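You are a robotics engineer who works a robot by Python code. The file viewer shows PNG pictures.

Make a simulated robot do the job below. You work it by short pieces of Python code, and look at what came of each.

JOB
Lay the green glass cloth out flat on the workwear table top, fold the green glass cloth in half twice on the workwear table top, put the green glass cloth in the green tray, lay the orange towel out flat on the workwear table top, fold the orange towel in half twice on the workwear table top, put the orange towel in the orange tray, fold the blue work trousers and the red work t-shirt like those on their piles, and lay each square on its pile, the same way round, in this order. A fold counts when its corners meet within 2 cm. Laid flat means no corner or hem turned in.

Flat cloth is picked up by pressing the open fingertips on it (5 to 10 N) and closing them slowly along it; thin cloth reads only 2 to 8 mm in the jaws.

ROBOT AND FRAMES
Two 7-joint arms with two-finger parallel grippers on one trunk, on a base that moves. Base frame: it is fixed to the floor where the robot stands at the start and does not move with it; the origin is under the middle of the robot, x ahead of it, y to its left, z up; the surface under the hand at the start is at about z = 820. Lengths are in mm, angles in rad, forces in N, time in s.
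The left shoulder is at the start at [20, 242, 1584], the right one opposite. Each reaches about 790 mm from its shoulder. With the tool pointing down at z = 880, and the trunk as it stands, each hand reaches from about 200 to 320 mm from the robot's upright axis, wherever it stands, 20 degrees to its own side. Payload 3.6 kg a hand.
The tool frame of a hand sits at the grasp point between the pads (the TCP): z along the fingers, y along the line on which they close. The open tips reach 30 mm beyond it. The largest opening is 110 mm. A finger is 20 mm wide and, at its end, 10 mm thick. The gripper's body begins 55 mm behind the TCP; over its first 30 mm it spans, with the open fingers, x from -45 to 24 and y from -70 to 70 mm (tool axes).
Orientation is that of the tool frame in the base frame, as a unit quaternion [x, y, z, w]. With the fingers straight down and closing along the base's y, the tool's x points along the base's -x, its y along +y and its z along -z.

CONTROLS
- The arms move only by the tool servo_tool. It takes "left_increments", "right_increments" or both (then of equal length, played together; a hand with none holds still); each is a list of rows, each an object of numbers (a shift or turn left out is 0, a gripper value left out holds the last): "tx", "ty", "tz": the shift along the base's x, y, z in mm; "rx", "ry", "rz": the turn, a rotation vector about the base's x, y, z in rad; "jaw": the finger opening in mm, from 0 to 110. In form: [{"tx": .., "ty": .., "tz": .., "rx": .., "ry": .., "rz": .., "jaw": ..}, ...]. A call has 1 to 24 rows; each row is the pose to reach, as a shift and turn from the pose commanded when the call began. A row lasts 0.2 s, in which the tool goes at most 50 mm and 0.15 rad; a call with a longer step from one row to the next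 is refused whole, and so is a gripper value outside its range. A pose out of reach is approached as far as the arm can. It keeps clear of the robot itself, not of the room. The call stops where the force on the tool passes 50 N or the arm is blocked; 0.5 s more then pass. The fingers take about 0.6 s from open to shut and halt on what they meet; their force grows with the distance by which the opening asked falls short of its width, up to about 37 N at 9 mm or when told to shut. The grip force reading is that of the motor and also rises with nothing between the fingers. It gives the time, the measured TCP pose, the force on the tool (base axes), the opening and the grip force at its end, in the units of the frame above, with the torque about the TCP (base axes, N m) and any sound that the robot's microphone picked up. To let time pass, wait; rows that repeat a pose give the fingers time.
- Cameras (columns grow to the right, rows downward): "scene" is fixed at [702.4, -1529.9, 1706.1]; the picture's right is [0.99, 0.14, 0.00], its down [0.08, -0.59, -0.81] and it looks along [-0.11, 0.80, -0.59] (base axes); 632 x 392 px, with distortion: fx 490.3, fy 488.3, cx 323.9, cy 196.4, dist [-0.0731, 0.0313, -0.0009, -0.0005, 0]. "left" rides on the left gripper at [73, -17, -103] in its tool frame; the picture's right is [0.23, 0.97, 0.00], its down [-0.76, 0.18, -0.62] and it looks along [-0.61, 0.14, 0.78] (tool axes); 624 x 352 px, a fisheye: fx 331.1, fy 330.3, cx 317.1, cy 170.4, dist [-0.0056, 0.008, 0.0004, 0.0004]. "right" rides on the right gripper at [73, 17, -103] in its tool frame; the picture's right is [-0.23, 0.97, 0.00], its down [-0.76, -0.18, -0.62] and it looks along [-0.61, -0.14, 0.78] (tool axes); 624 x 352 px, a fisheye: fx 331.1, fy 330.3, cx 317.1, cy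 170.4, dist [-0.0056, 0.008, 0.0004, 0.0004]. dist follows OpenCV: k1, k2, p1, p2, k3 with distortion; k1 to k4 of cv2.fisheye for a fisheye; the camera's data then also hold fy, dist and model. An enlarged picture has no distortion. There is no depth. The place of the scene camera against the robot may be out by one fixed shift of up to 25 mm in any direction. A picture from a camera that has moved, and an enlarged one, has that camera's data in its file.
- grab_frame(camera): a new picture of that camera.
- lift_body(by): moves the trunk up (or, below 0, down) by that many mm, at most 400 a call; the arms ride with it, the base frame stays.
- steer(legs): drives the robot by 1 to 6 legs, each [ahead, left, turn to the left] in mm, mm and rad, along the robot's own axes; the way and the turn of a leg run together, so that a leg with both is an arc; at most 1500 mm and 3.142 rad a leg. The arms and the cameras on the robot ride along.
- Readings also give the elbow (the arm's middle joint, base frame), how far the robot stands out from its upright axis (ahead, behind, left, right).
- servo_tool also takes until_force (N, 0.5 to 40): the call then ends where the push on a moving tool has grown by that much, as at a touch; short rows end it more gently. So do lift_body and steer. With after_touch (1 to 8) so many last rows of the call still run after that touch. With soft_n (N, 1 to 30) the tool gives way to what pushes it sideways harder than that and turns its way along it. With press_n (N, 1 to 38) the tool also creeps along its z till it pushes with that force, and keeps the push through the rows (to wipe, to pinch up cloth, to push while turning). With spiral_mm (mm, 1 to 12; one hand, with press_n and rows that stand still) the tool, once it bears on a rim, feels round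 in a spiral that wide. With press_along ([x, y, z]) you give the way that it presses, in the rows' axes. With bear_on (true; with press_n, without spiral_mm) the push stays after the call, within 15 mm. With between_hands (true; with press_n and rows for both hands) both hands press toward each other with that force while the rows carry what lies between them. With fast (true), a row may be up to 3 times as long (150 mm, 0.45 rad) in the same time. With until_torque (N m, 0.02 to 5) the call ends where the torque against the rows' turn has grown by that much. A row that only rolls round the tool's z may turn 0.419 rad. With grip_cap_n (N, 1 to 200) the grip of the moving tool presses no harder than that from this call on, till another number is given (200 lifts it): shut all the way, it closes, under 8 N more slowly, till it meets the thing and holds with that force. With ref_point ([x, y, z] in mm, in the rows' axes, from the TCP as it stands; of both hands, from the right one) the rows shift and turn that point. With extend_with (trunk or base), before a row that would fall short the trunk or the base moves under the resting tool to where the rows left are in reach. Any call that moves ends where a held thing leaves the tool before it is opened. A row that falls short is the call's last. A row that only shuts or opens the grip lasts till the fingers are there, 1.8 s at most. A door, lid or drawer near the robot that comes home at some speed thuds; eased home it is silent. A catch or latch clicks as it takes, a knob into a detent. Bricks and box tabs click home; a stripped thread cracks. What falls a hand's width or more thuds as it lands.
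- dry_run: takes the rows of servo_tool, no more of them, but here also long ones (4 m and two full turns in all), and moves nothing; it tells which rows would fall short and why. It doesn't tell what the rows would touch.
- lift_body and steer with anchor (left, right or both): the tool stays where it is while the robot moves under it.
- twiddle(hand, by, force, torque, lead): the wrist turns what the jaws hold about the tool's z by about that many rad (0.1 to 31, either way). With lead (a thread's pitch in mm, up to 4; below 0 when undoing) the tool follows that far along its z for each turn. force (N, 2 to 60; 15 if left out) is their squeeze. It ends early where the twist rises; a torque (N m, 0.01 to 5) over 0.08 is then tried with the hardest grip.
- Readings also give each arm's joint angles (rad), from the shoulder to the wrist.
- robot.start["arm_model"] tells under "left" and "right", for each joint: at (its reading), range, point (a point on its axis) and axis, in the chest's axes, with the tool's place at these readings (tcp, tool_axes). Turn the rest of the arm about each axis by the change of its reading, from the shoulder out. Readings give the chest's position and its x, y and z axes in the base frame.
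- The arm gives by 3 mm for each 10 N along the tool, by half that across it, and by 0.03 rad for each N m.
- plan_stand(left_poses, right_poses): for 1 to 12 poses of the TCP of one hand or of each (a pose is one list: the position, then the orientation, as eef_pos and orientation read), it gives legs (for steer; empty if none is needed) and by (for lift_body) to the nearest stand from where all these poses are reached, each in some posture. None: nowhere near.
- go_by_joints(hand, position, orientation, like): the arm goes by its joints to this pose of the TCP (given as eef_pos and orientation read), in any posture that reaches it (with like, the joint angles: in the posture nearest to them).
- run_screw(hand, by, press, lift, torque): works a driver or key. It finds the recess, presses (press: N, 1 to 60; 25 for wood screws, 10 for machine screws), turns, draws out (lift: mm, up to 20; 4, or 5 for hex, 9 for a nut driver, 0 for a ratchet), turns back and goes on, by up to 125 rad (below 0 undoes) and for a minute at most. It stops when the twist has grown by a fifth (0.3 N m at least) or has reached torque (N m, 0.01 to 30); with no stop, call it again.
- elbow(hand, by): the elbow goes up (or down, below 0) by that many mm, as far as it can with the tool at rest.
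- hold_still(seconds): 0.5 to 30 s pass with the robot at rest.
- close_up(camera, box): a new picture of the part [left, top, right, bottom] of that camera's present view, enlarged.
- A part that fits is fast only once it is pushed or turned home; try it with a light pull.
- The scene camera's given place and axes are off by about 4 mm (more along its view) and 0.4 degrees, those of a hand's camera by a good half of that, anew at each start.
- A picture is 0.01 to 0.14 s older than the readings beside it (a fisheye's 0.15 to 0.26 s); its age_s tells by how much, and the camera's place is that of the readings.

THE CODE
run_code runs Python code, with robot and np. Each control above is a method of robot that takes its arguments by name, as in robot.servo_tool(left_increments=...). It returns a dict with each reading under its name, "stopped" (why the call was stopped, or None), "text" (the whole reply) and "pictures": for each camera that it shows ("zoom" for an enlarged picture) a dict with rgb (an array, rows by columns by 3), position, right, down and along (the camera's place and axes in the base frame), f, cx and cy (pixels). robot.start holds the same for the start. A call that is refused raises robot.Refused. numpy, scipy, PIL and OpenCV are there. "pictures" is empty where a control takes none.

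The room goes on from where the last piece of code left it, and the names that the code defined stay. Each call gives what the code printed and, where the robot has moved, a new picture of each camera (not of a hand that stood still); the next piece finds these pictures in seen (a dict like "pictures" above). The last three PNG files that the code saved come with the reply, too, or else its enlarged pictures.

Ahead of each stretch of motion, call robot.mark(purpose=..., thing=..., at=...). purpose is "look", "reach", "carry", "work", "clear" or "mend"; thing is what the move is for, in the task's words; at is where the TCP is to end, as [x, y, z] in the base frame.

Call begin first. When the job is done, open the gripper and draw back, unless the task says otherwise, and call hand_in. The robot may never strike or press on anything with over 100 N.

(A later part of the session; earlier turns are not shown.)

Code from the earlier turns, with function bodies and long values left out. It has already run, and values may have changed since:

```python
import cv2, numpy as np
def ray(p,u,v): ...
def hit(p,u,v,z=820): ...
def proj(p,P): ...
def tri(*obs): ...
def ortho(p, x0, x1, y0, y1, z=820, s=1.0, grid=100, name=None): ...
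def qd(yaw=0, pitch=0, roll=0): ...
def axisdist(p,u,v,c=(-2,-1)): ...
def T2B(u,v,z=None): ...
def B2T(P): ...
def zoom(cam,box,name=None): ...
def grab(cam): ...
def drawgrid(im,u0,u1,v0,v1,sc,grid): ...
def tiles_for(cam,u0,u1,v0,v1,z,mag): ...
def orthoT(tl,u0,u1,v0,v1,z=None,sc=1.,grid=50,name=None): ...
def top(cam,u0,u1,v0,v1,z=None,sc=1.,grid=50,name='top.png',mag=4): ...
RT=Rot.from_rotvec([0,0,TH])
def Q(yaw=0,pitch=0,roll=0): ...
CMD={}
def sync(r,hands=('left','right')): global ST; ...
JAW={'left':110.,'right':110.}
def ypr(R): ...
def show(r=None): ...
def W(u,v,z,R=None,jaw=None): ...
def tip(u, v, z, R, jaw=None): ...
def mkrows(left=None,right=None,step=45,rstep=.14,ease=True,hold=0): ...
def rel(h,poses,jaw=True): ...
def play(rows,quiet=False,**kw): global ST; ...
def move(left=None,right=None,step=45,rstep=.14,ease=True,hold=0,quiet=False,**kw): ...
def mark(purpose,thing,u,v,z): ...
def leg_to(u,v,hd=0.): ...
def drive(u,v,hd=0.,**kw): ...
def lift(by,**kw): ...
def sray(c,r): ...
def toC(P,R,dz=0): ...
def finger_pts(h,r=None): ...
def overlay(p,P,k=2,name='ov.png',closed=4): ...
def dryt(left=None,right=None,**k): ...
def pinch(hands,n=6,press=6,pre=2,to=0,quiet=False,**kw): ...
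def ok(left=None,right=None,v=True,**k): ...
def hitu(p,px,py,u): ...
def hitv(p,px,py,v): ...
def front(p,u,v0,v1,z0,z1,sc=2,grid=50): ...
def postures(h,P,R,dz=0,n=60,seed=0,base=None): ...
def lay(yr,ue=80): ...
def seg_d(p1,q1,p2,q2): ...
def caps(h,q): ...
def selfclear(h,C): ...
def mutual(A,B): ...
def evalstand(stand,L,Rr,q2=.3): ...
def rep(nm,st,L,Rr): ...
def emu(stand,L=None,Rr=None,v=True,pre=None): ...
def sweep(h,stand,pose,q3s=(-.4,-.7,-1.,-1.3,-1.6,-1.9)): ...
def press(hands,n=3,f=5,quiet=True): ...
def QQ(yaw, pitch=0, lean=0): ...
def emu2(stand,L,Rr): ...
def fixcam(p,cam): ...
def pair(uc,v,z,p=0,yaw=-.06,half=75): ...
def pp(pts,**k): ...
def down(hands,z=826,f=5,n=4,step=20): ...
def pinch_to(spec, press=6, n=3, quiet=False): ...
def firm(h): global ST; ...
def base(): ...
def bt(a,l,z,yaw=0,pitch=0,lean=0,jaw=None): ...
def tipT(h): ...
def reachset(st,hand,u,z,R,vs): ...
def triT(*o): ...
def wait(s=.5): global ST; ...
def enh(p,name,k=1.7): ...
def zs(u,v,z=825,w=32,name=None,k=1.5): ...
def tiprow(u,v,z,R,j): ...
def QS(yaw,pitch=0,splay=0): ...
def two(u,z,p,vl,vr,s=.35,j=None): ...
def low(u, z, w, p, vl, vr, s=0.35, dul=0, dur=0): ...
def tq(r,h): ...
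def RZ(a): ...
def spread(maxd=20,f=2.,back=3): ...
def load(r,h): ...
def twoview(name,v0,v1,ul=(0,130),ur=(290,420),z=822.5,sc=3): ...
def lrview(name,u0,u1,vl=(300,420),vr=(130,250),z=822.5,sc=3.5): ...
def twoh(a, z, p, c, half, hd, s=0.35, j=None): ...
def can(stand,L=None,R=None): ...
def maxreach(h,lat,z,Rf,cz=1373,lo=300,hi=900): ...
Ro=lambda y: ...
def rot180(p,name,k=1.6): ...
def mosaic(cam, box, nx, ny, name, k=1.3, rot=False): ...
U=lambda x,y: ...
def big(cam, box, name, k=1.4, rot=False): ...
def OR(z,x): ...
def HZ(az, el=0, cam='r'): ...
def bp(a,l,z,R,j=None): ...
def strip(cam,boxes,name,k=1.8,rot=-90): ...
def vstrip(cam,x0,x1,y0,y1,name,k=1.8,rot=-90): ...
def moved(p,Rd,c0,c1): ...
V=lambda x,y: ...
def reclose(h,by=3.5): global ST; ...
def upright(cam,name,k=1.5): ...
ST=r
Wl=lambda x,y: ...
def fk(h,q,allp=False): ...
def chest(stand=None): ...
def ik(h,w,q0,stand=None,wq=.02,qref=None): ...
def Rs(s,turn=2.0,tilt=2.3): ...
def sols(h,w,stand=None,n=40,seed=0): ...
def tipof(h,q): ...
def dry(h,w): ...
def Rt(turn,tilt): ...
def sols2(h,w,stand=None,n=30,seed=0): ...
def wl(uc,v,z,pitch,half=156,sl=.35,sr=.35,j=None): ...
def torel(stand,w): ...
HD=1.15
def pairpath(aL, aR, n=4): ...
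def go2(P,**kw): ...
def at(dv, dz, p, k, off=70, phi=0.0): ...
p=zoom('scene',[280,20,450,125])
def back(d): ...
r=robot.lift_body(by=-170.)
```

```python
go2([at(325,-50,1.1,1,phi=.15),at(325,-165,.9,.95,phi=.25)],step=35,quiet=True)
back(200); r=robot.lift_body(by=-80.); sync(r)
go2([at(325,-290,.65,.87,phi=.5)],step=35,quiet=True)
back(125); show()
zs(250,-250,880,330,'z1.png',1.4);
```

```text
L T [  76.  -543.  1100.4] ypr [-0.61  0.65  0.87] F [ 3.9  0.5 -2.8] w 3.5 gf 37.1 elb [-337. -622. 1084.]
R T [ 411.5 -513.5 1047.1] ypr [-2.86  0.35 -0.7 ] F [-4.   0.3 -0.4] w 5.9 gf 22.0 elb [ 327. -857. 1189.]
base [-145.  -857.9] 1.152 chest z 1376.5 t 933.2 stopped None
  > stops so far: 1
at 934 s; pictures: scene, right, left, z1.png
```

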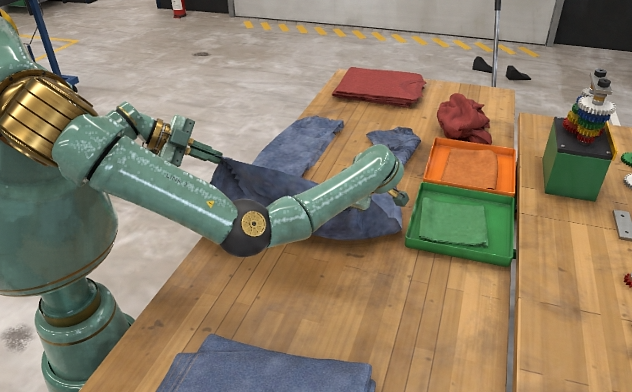

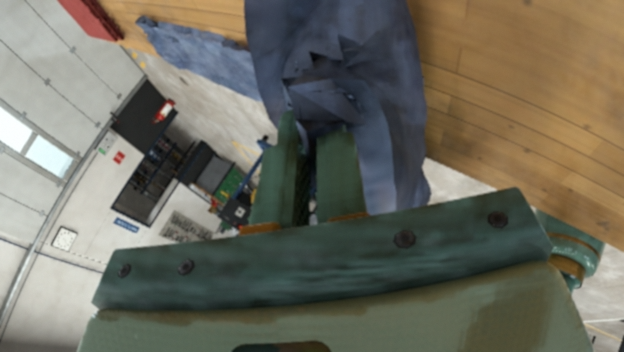

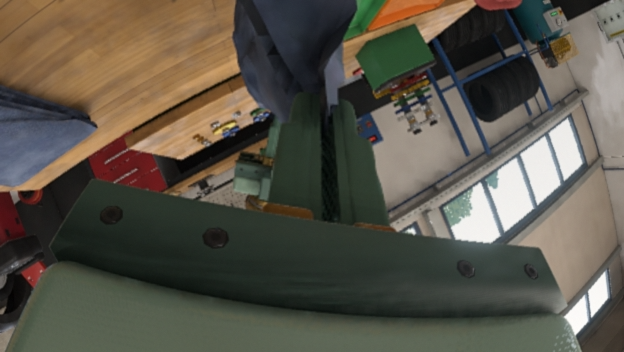

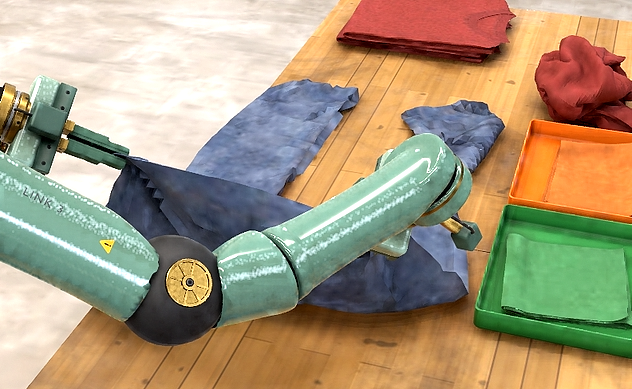

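```python
P=[at(255,-385,.45,.75,phi=.8),at(185,-470,.3,.6,phi=1.15),at(135,-520,.2,.5,phi=1.45),at(118,-536,.15,.45,phi=1.57)]
print(ok([a for a,b in P],[b for a,b in P]))
```

```text
True
at 934 s; pictures: scene
```

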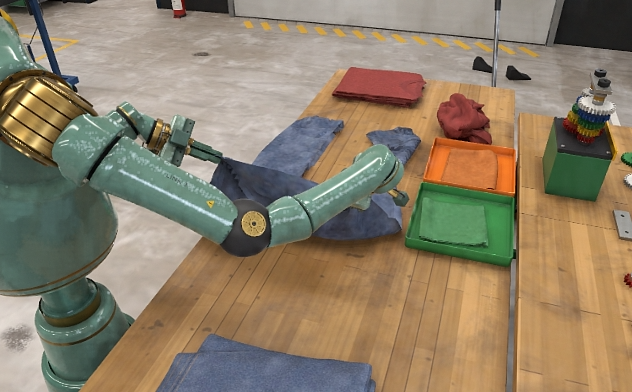

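```python
go2(P,step=30,hold=1); wait(.5)
top('scene',-80,620,-850,420,828,1.0,100,'z1.png',mag=3)
upright('left','z2.png'); upright('right','z3.png');
```

```text
L T [  88.2 -743.   865.7] ypr [-0.07  0.45  0.16] F [ 0.3 -0.   1. ] w 3.5 gf 36.7 elb [-268. -676. 1079.]
R T [ 404.  -675.9  871.5] ypr [-3.11  0.22 -0.16] F [-0.4  1.5  2.1] w 5.9 gf 23.3 elb [ 315. -941. 1163.]
base [-145.  -857.8] 1.152 chest z 1375.3 t 938.5 stopped None
  > left joints allow a turn about the tool's z of: [4.538, 0.0] | right joints allow a turn about the tool's z of: [4.712, -1.222] | stops so far: 1
at 939 s; pictures: scene, right, left, z1.png, z2.png, z3.png
```

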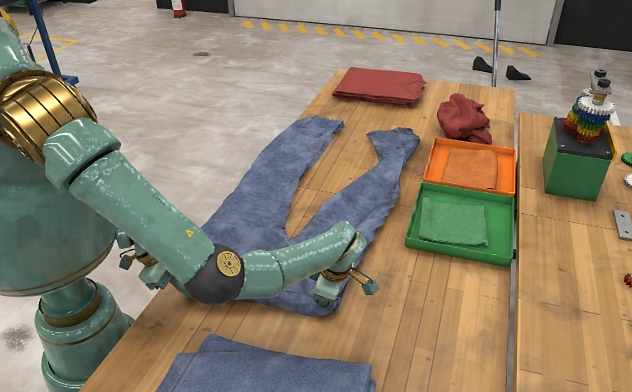

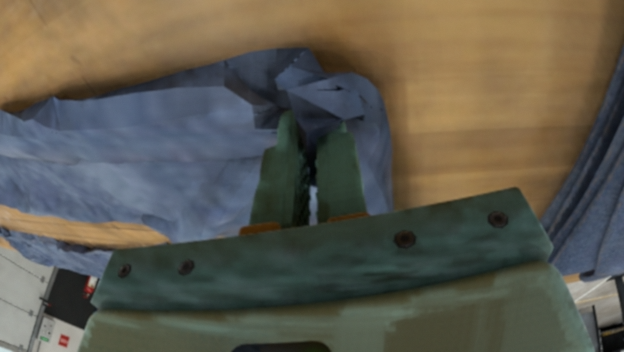

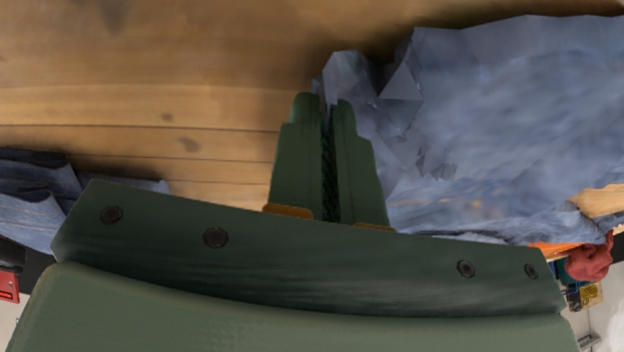

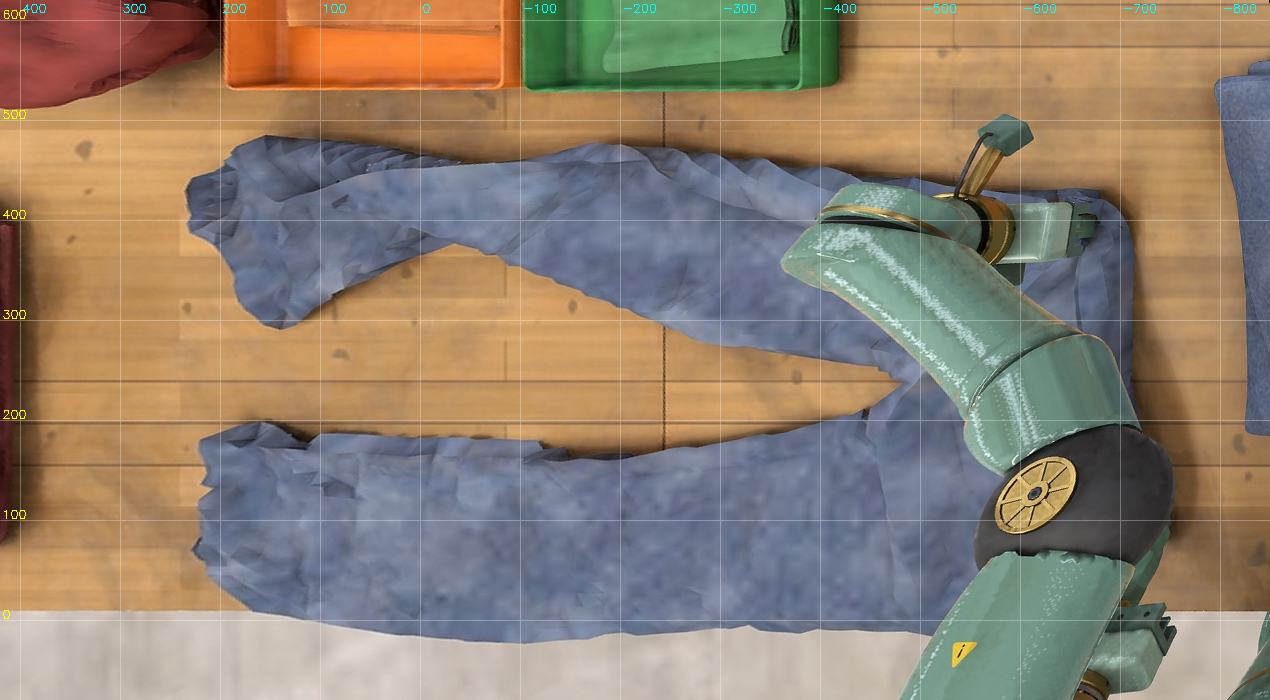

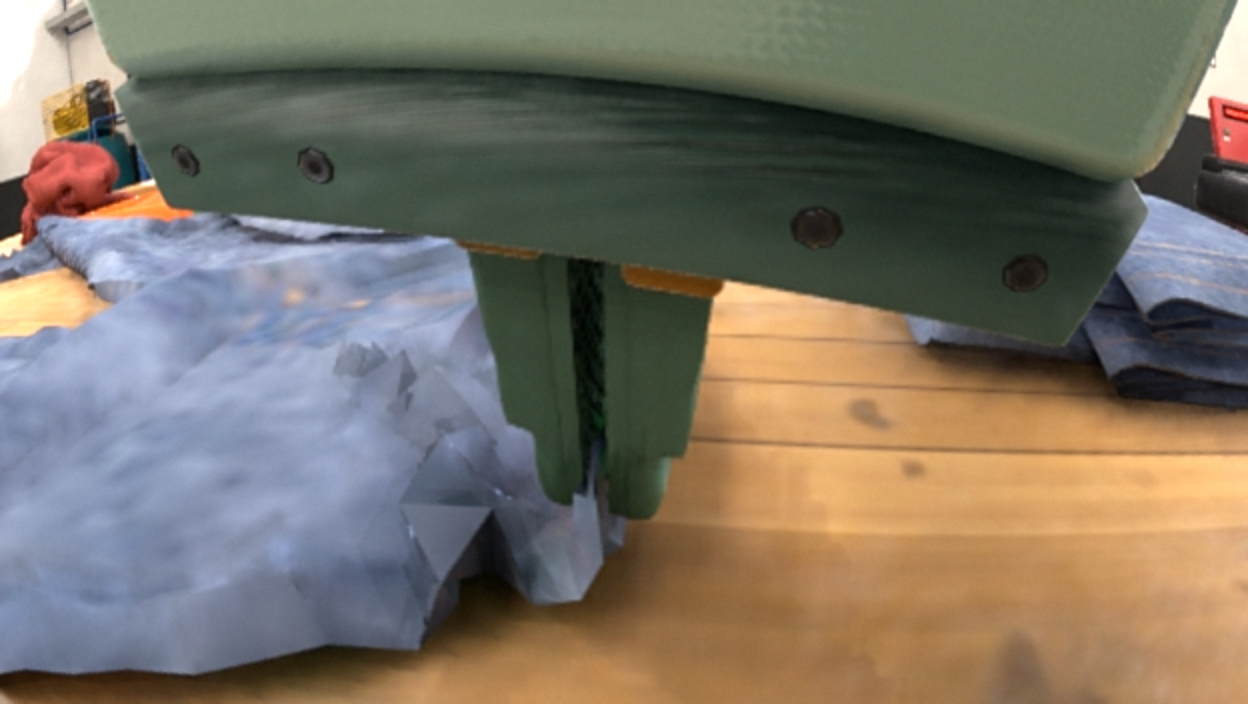

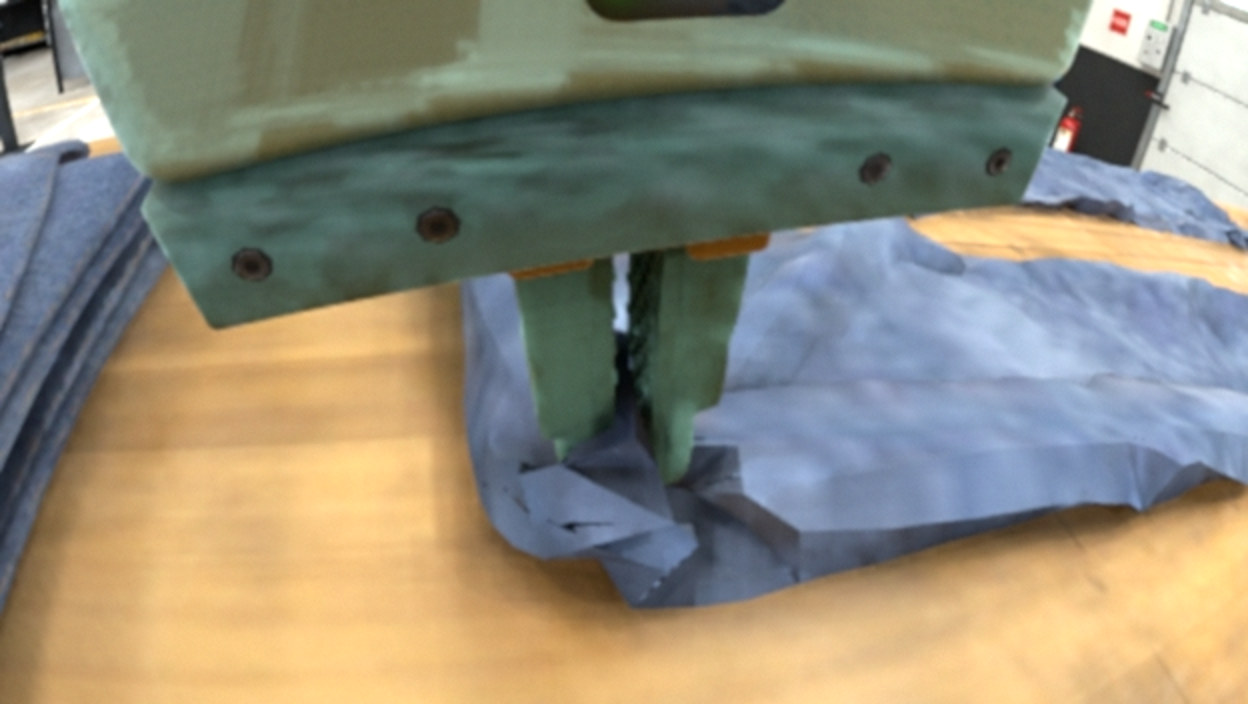

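```python
mark('clear','blue work trousers',60,-640,1080)
tl,tr=tipT('left'),tipT('right'); Rl_,Rr_=CMD['left'][1],CMD['right'][1]
rows={'left':[tiprow(tl[0],tl[1]-d,tl[2]+z,Rl_,j) for d,z,j in((2,2,14),(8,3,28),(18,6,30),(22,25,32),(20,55,40))],
      'right':[tiprow(tr[0],tr[1]-d,tr[2]+z,Rr_,j) for d,z,j in((0,2,16),(0,6,30),(0,16,32),(0,36,34),(0,62,40))]}
play(rows,quiet=True)
L=[tip(90,-700,980,Q(0,.3),70),tip(110,-650,1040,Q(0,.25),100)]
R=[tip(385,-690,980,Q(2.6,0),70),tip(350,-720,1060,Q(2.0,.1),100)]
print(ok(L,R))
```

```text
!! left off by 19.5 0.007
10 rows: left hand would fall short: row 2, 3 (row 2: the arm would meet the robot's body; short by 14.0 mm and 0.017 rad; another posture of the arm reaches the last pose; with extend_with the robot looks for a place from which the rows are in reach)
False
at 941 s; pictures: scene, right, left
```

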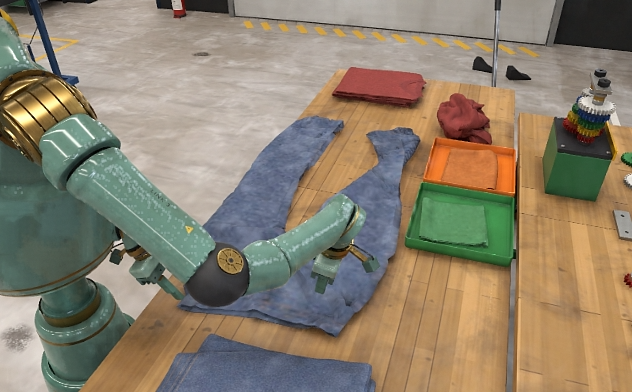

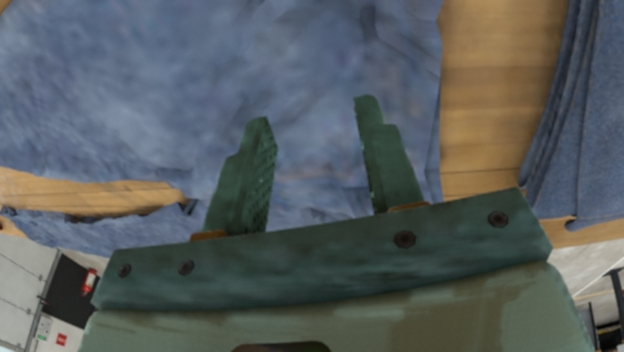

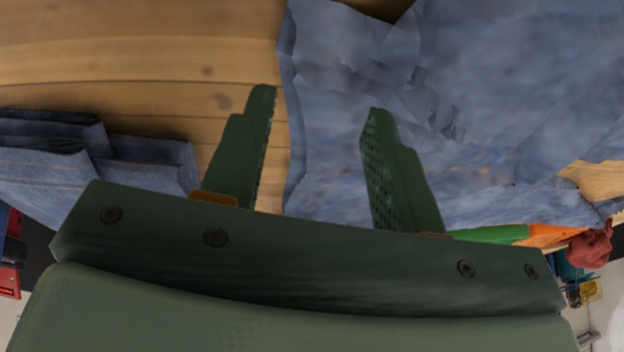

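```python
top('scene',-80,560,-850,300,828,1.15,50,'z1.png',mag=3)
top('scene',230,540,-350,300,835,2.0,50,'z2.png',mag=6)
zs(400,100,835,90,'z3.png',1.5);
```

```text
at 941 s; pictures: z1.png, z2.png, z3.png
```

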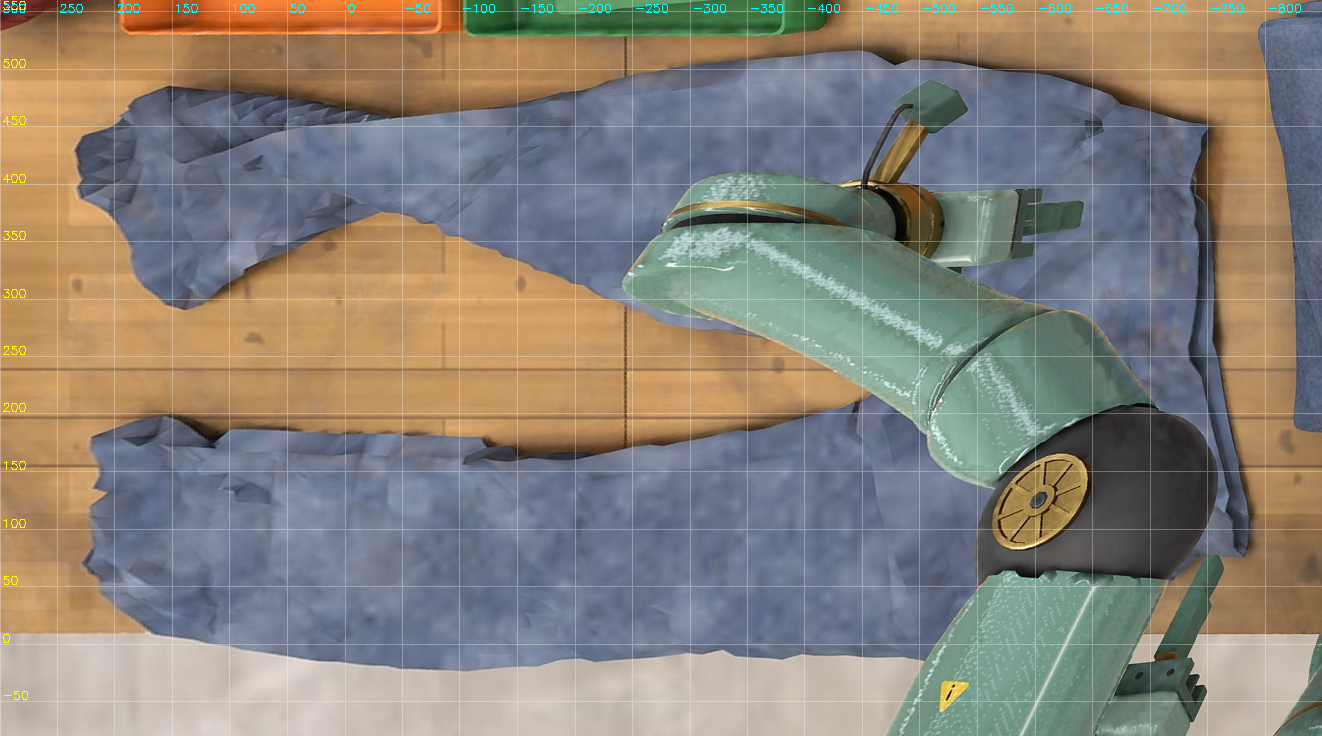

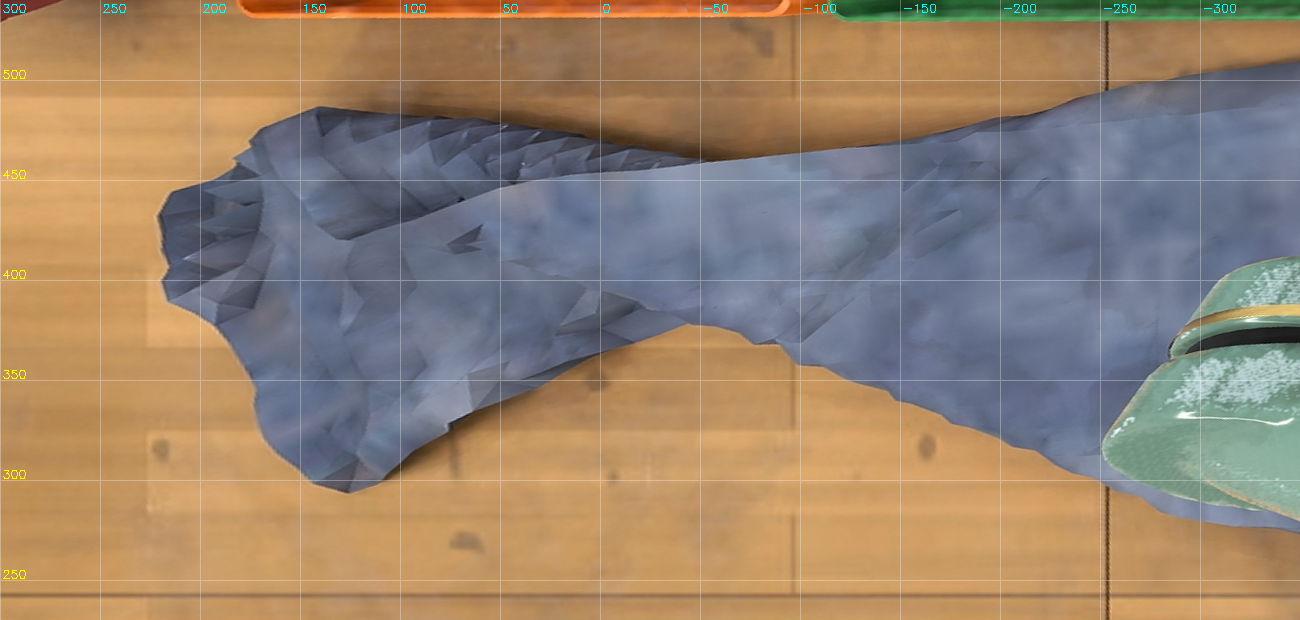

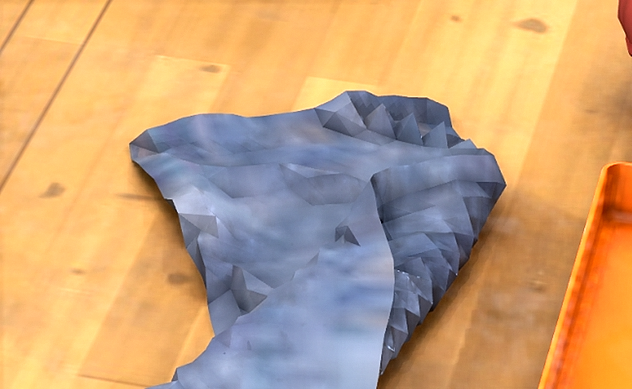

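```python
mark('reach','blue work trousers',340,200,1050)
L=[bt(290,-70,930,-.7,.3,0,60),bt(400,120,990,-1.2,.3,0,80),bt(470,230,1010,-1.57,.3,0,100)]
R=[bt(430,-370,950,1.8,0,0,60),bt(450,-280,990,1.65,.2,0,60),bt(460,-200,1000,1.57,.3,0,60)]
if ok(L,R):
    move(L,R,step=45,quiet=True); drive(-135,-20,0); wait(.5)
    top('scene',-80,560,-850,300,828,1.15,50,'z1.png',mag=3)
    top('left',250,520,-100,280,835,3,20,'z2.png',mag=2.5); upright('left','z3.png')
```

```text
L T [ 322.   208.1 1036.9] ypr [-1.57 -0.    0.3 ] F [ 0.2 -0.1  0.4] w 99.5 gf 0.0 elb [  53.  399. 1182.]
R T [ 316.7 -223.7 1030.2] ypr [ 1.58  0.   -0.29] F [0.9 0.2 0.8] w 60.4 gf 0.1 elb [  56. -422. 1157.]
base [-141.7  -27.6] 0.001 chest z 1375.9 t 951.2 stopped None
  > stops so far: 1 | cut short: leg 1
at 952 s; pictures: scene, right, left, z1.png, z2.png, z3.png
```

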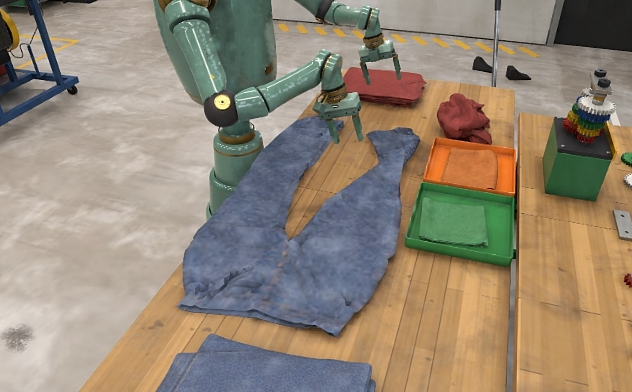

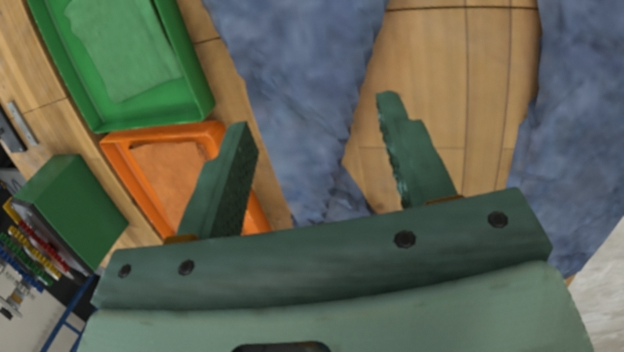

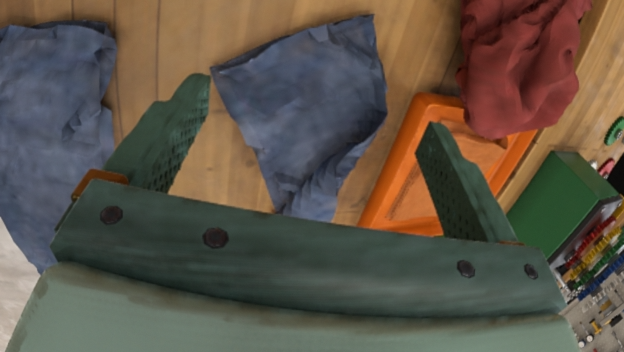

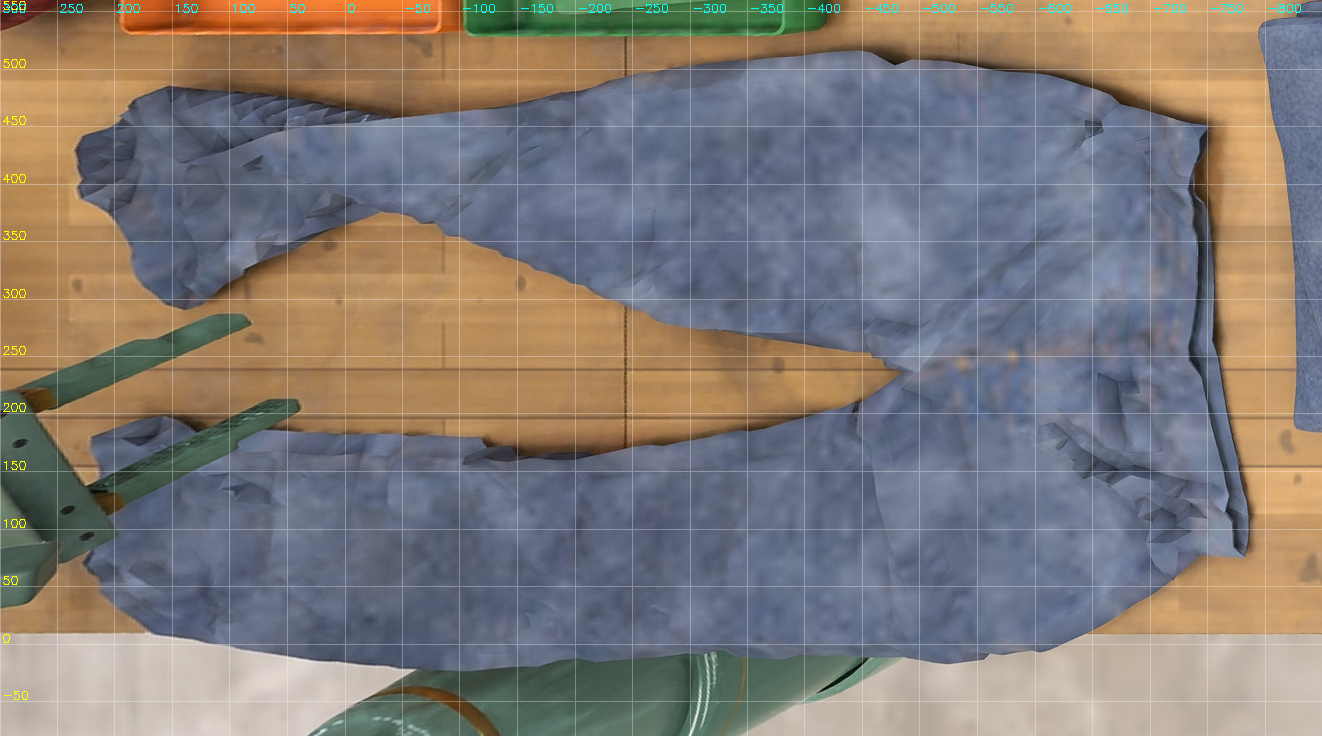

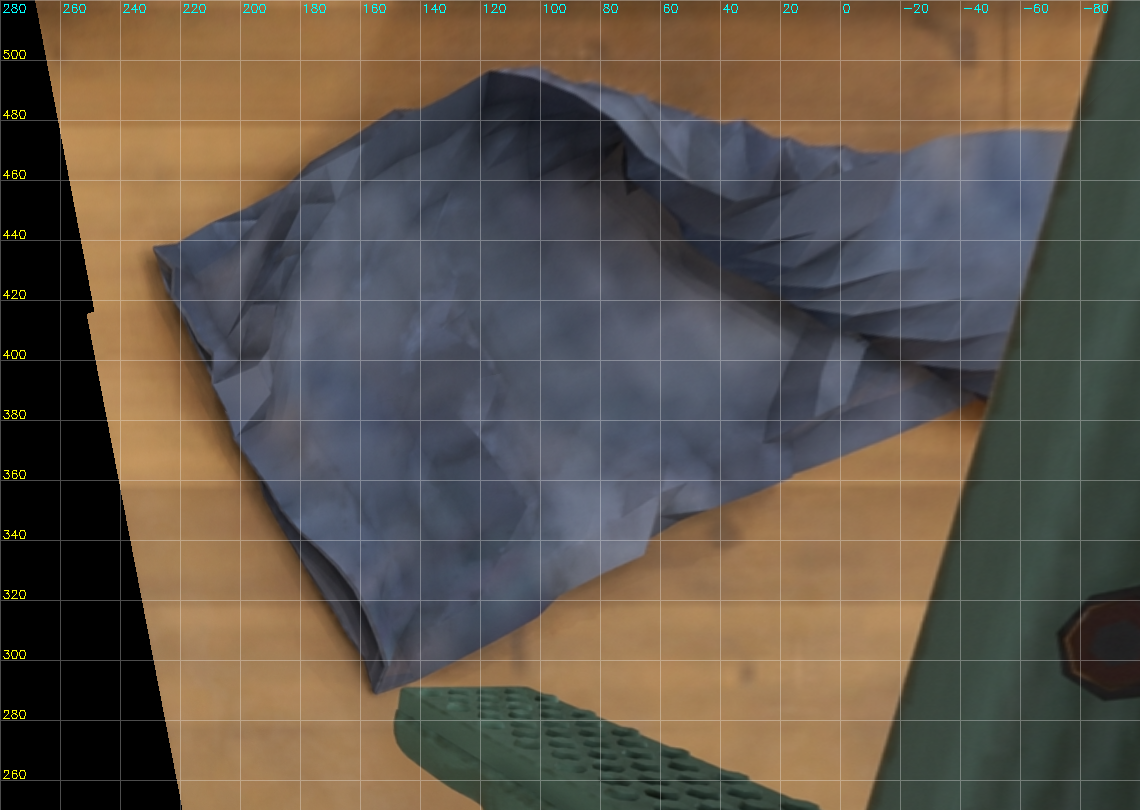

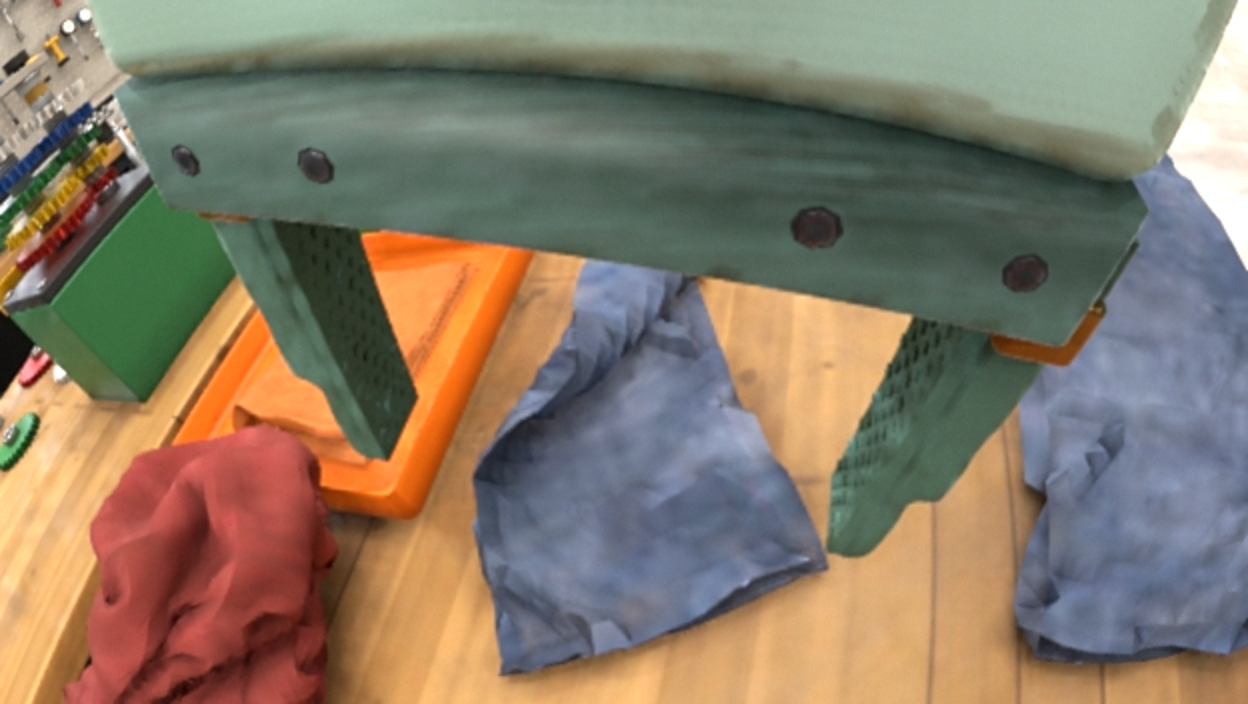

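```python
Rg=Q(.47,.33,-.04); mark('reach','blue work trousers',417,198,850)
L=[tip(385,205,930,Q(-.5,.3),70),tip(418,200,865,Rg,48),tip(425,203,838,Rg,48)]
print(ok(L+[tip(425,203,824,Rg,48),tip(470,200,1030,Q(.3,.6),0)]))
move(L,step=35,hold=1)
r=press(['left'],6,6); print(load(r,'left')); wait(.5)
zs(425,203,830,50,'z1.png',1.5); p=zoom('left',[210,20,420,200]); enh(p,'z2.png',1.8)
```

```text
True
L T [414.7 199.5 866.9] ypr [ 0.47  0.33 -0.04] F [-0.6 -0.7 -0.4] w 47.5 gf 0.1 elb [  92.  255. 1140.]
R T [ 316.6 -224.1 1030.2] ypr [ 1.58  0.   -0.29] F [-0.2  0.3 -0.7] w 60.4 gf 0.0 elb [  56. -422. 1157.]
base [-141.8  -27.7] 0.001 chest z 1376.0 t 955.9 stopped None
  > left joints allow a turn about the tool's z of: [4.538, -2.269] | stops so far: 1
left: Fz 0.3 y-load 13 tipz 827.52 roll -0.035 w 47.5
at 958 s; pictures: scene, left, z1.png, z2.png
```

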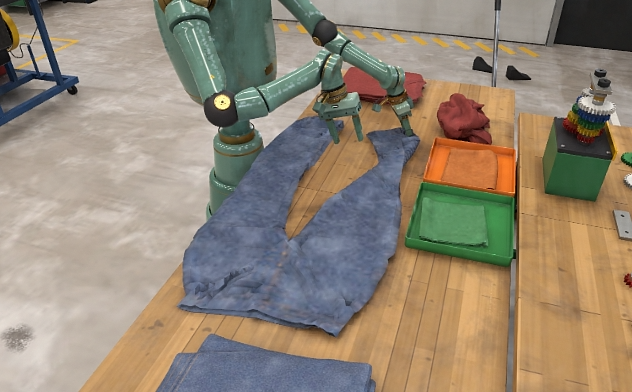

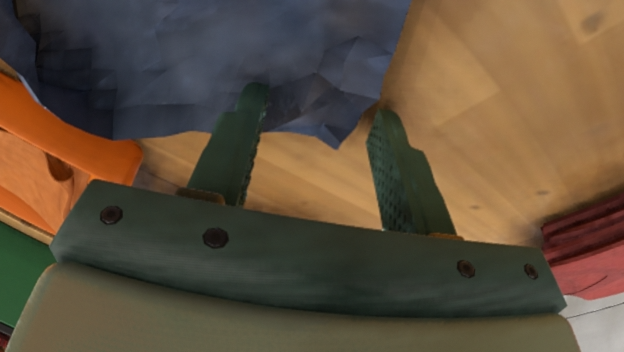

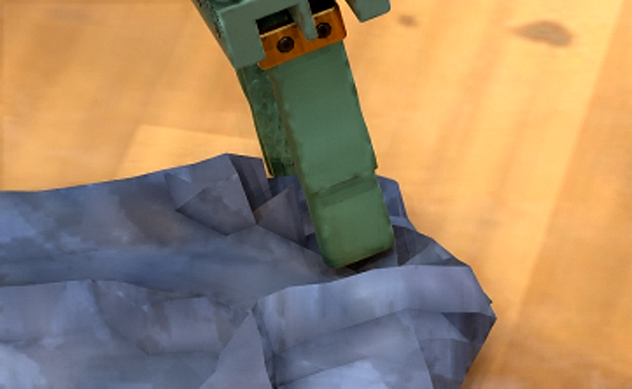

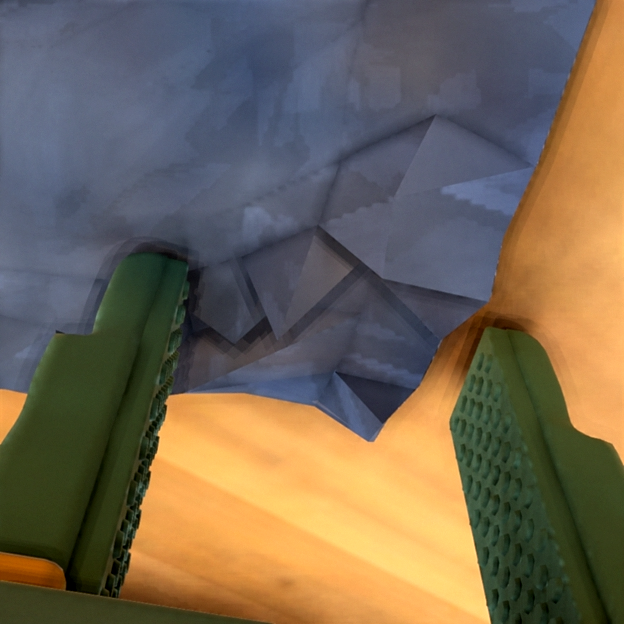

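```python
def pinch2(h,press=7,pre=3,js=None,shift=(0,0),quiet=True):
    p,R=CMD[h]; w=JAW[h]; js=js or [x for x in np.arange(w-10,13,-10)]+[0,0,0]; d=RT.apply([shift[0],shift[1],0.])
    rows=[(p,R,w)]*pre+[(p+d*(1-j/w)+[0,0,.01*i],R,float(j)) for i,j in enumerate(js)]
    r=play({h:rows},quiet,press_n=press); print(load(r,h),'gf',r[h+'_gripper_force']); return r
pinch2('left',shift=(-7,14))
wait(.5); p=zoom('left',[210,20,420,200]); enh(p,'z2.png',1.8); zs(425,203,830,50,'z1.png',1.5);
```

```text
left: Fz -8.0 y-load -5 tipz 824.59 roll -0.047 w 3.9 gf 37.1
at 961 s; pictures: scene, left, z2.png, z1.png
```

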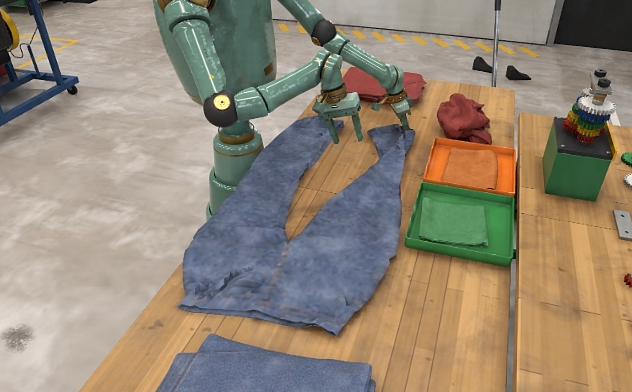

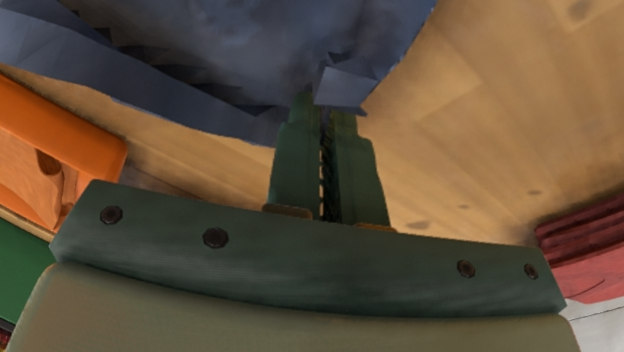

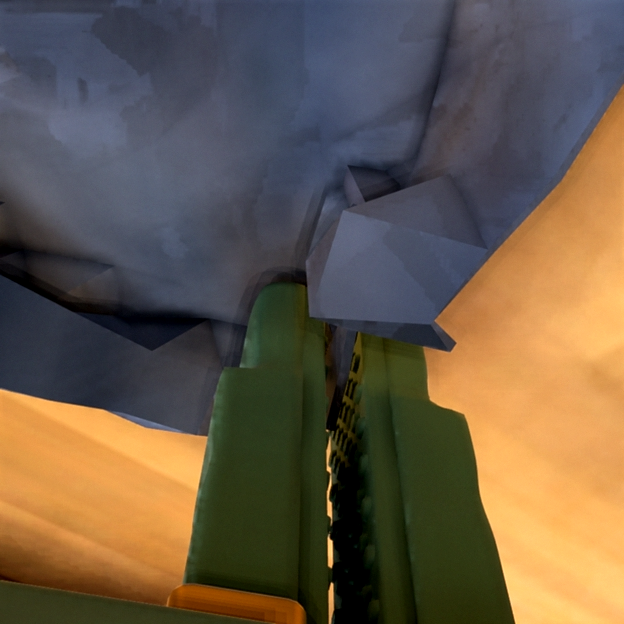

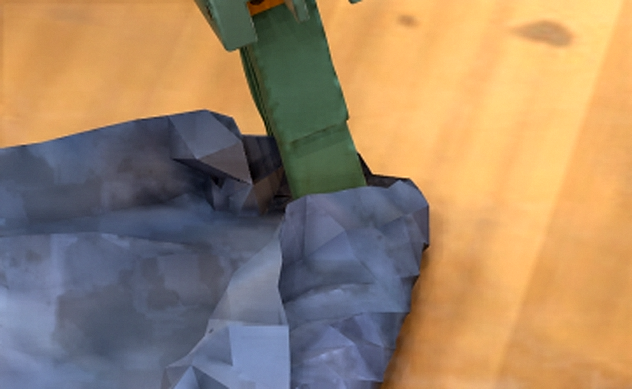

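```python
mark('mend','blue work trousers',300,235,860)
L=[tip(420,215,870,Q(.45,.35)),tip(430,212,960,Q(.3,.4)),tip(440,205,1050,Q(.1,.5))]
if ok(L): move(L,step=30,hold=1)
wait(1); print(ST['left_mean force'])
zs(420,50,900,150,'z1.png',1.5); upright('right','z2.png');
```

```text
!! left off by 5.5 0.012
L T [ 427.4  207.5 1073. ] ypr [0.1  0.49 0.01] F [-0.7 -1.  -0.9] w 3.7 gf 36.6 elb [  89.  310. 1148.]
R T [ 317.4 -222.7 1029.3] ypr [ 1.58  0.   -0.29] F [-0.1 -0.2 -1.4] w 60.4 gf 0.0 elb [  56. -421. 1155.]
base [-141.8  -27.7] 0.001 chest z 1374.6 t 963.4 stopped None
  > left joints allow a turn about the tool's z of: [4.363, -2.443] | stops so far: 1
[-0.51, -1.35, -1.41]
at 965 s; pictures: scene, left, z1.png, z2.png
```

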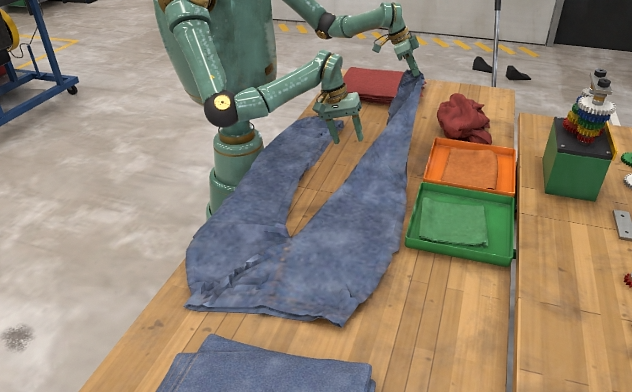

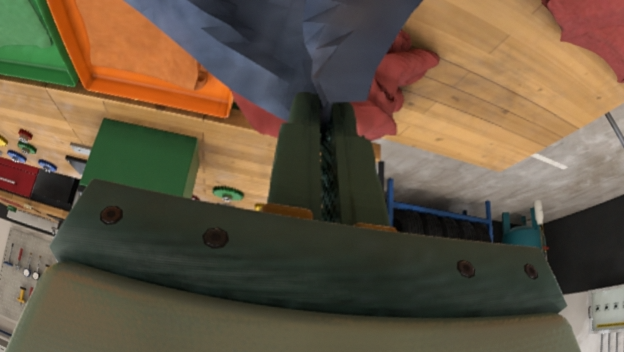

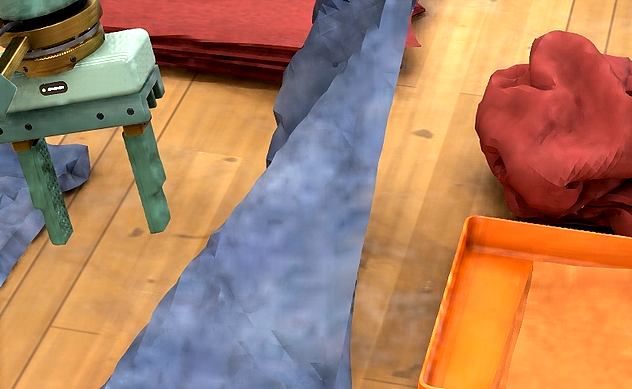

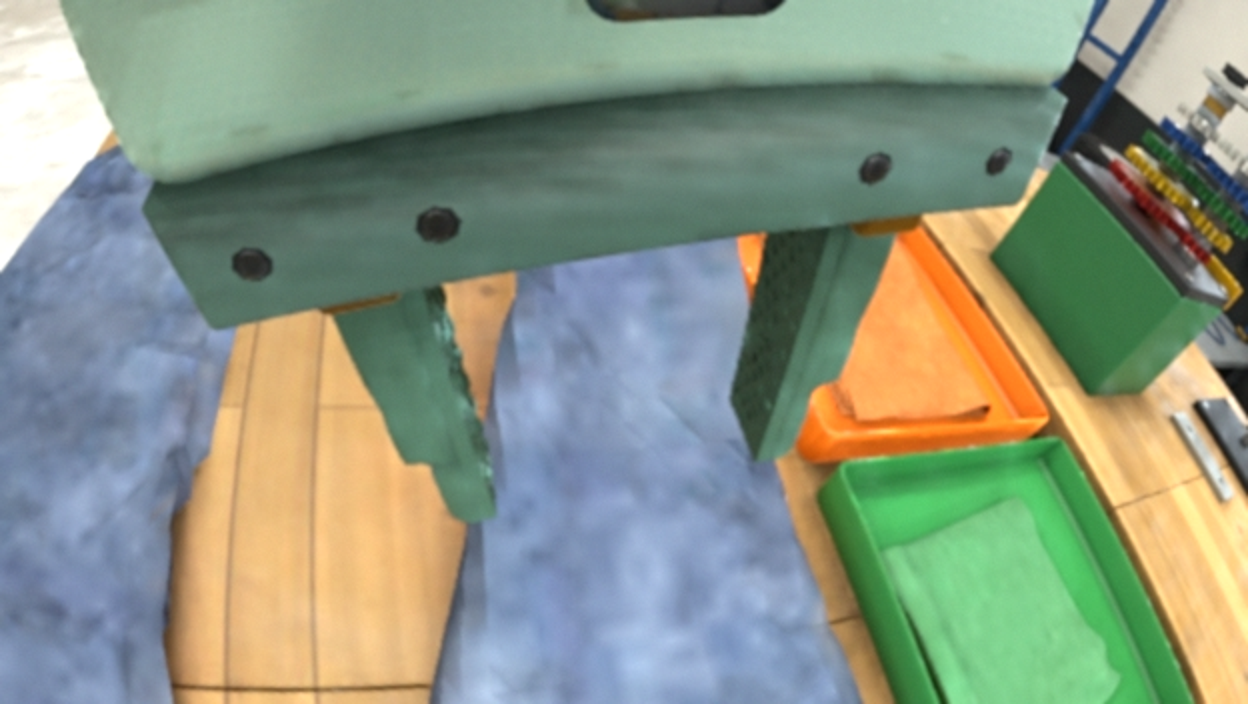

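```python
zs(420,190,970,100,'z1.png',1.6); upright('left','z2.png');
```

```text
at 965 s; pictures: z1.png, z2.png
```

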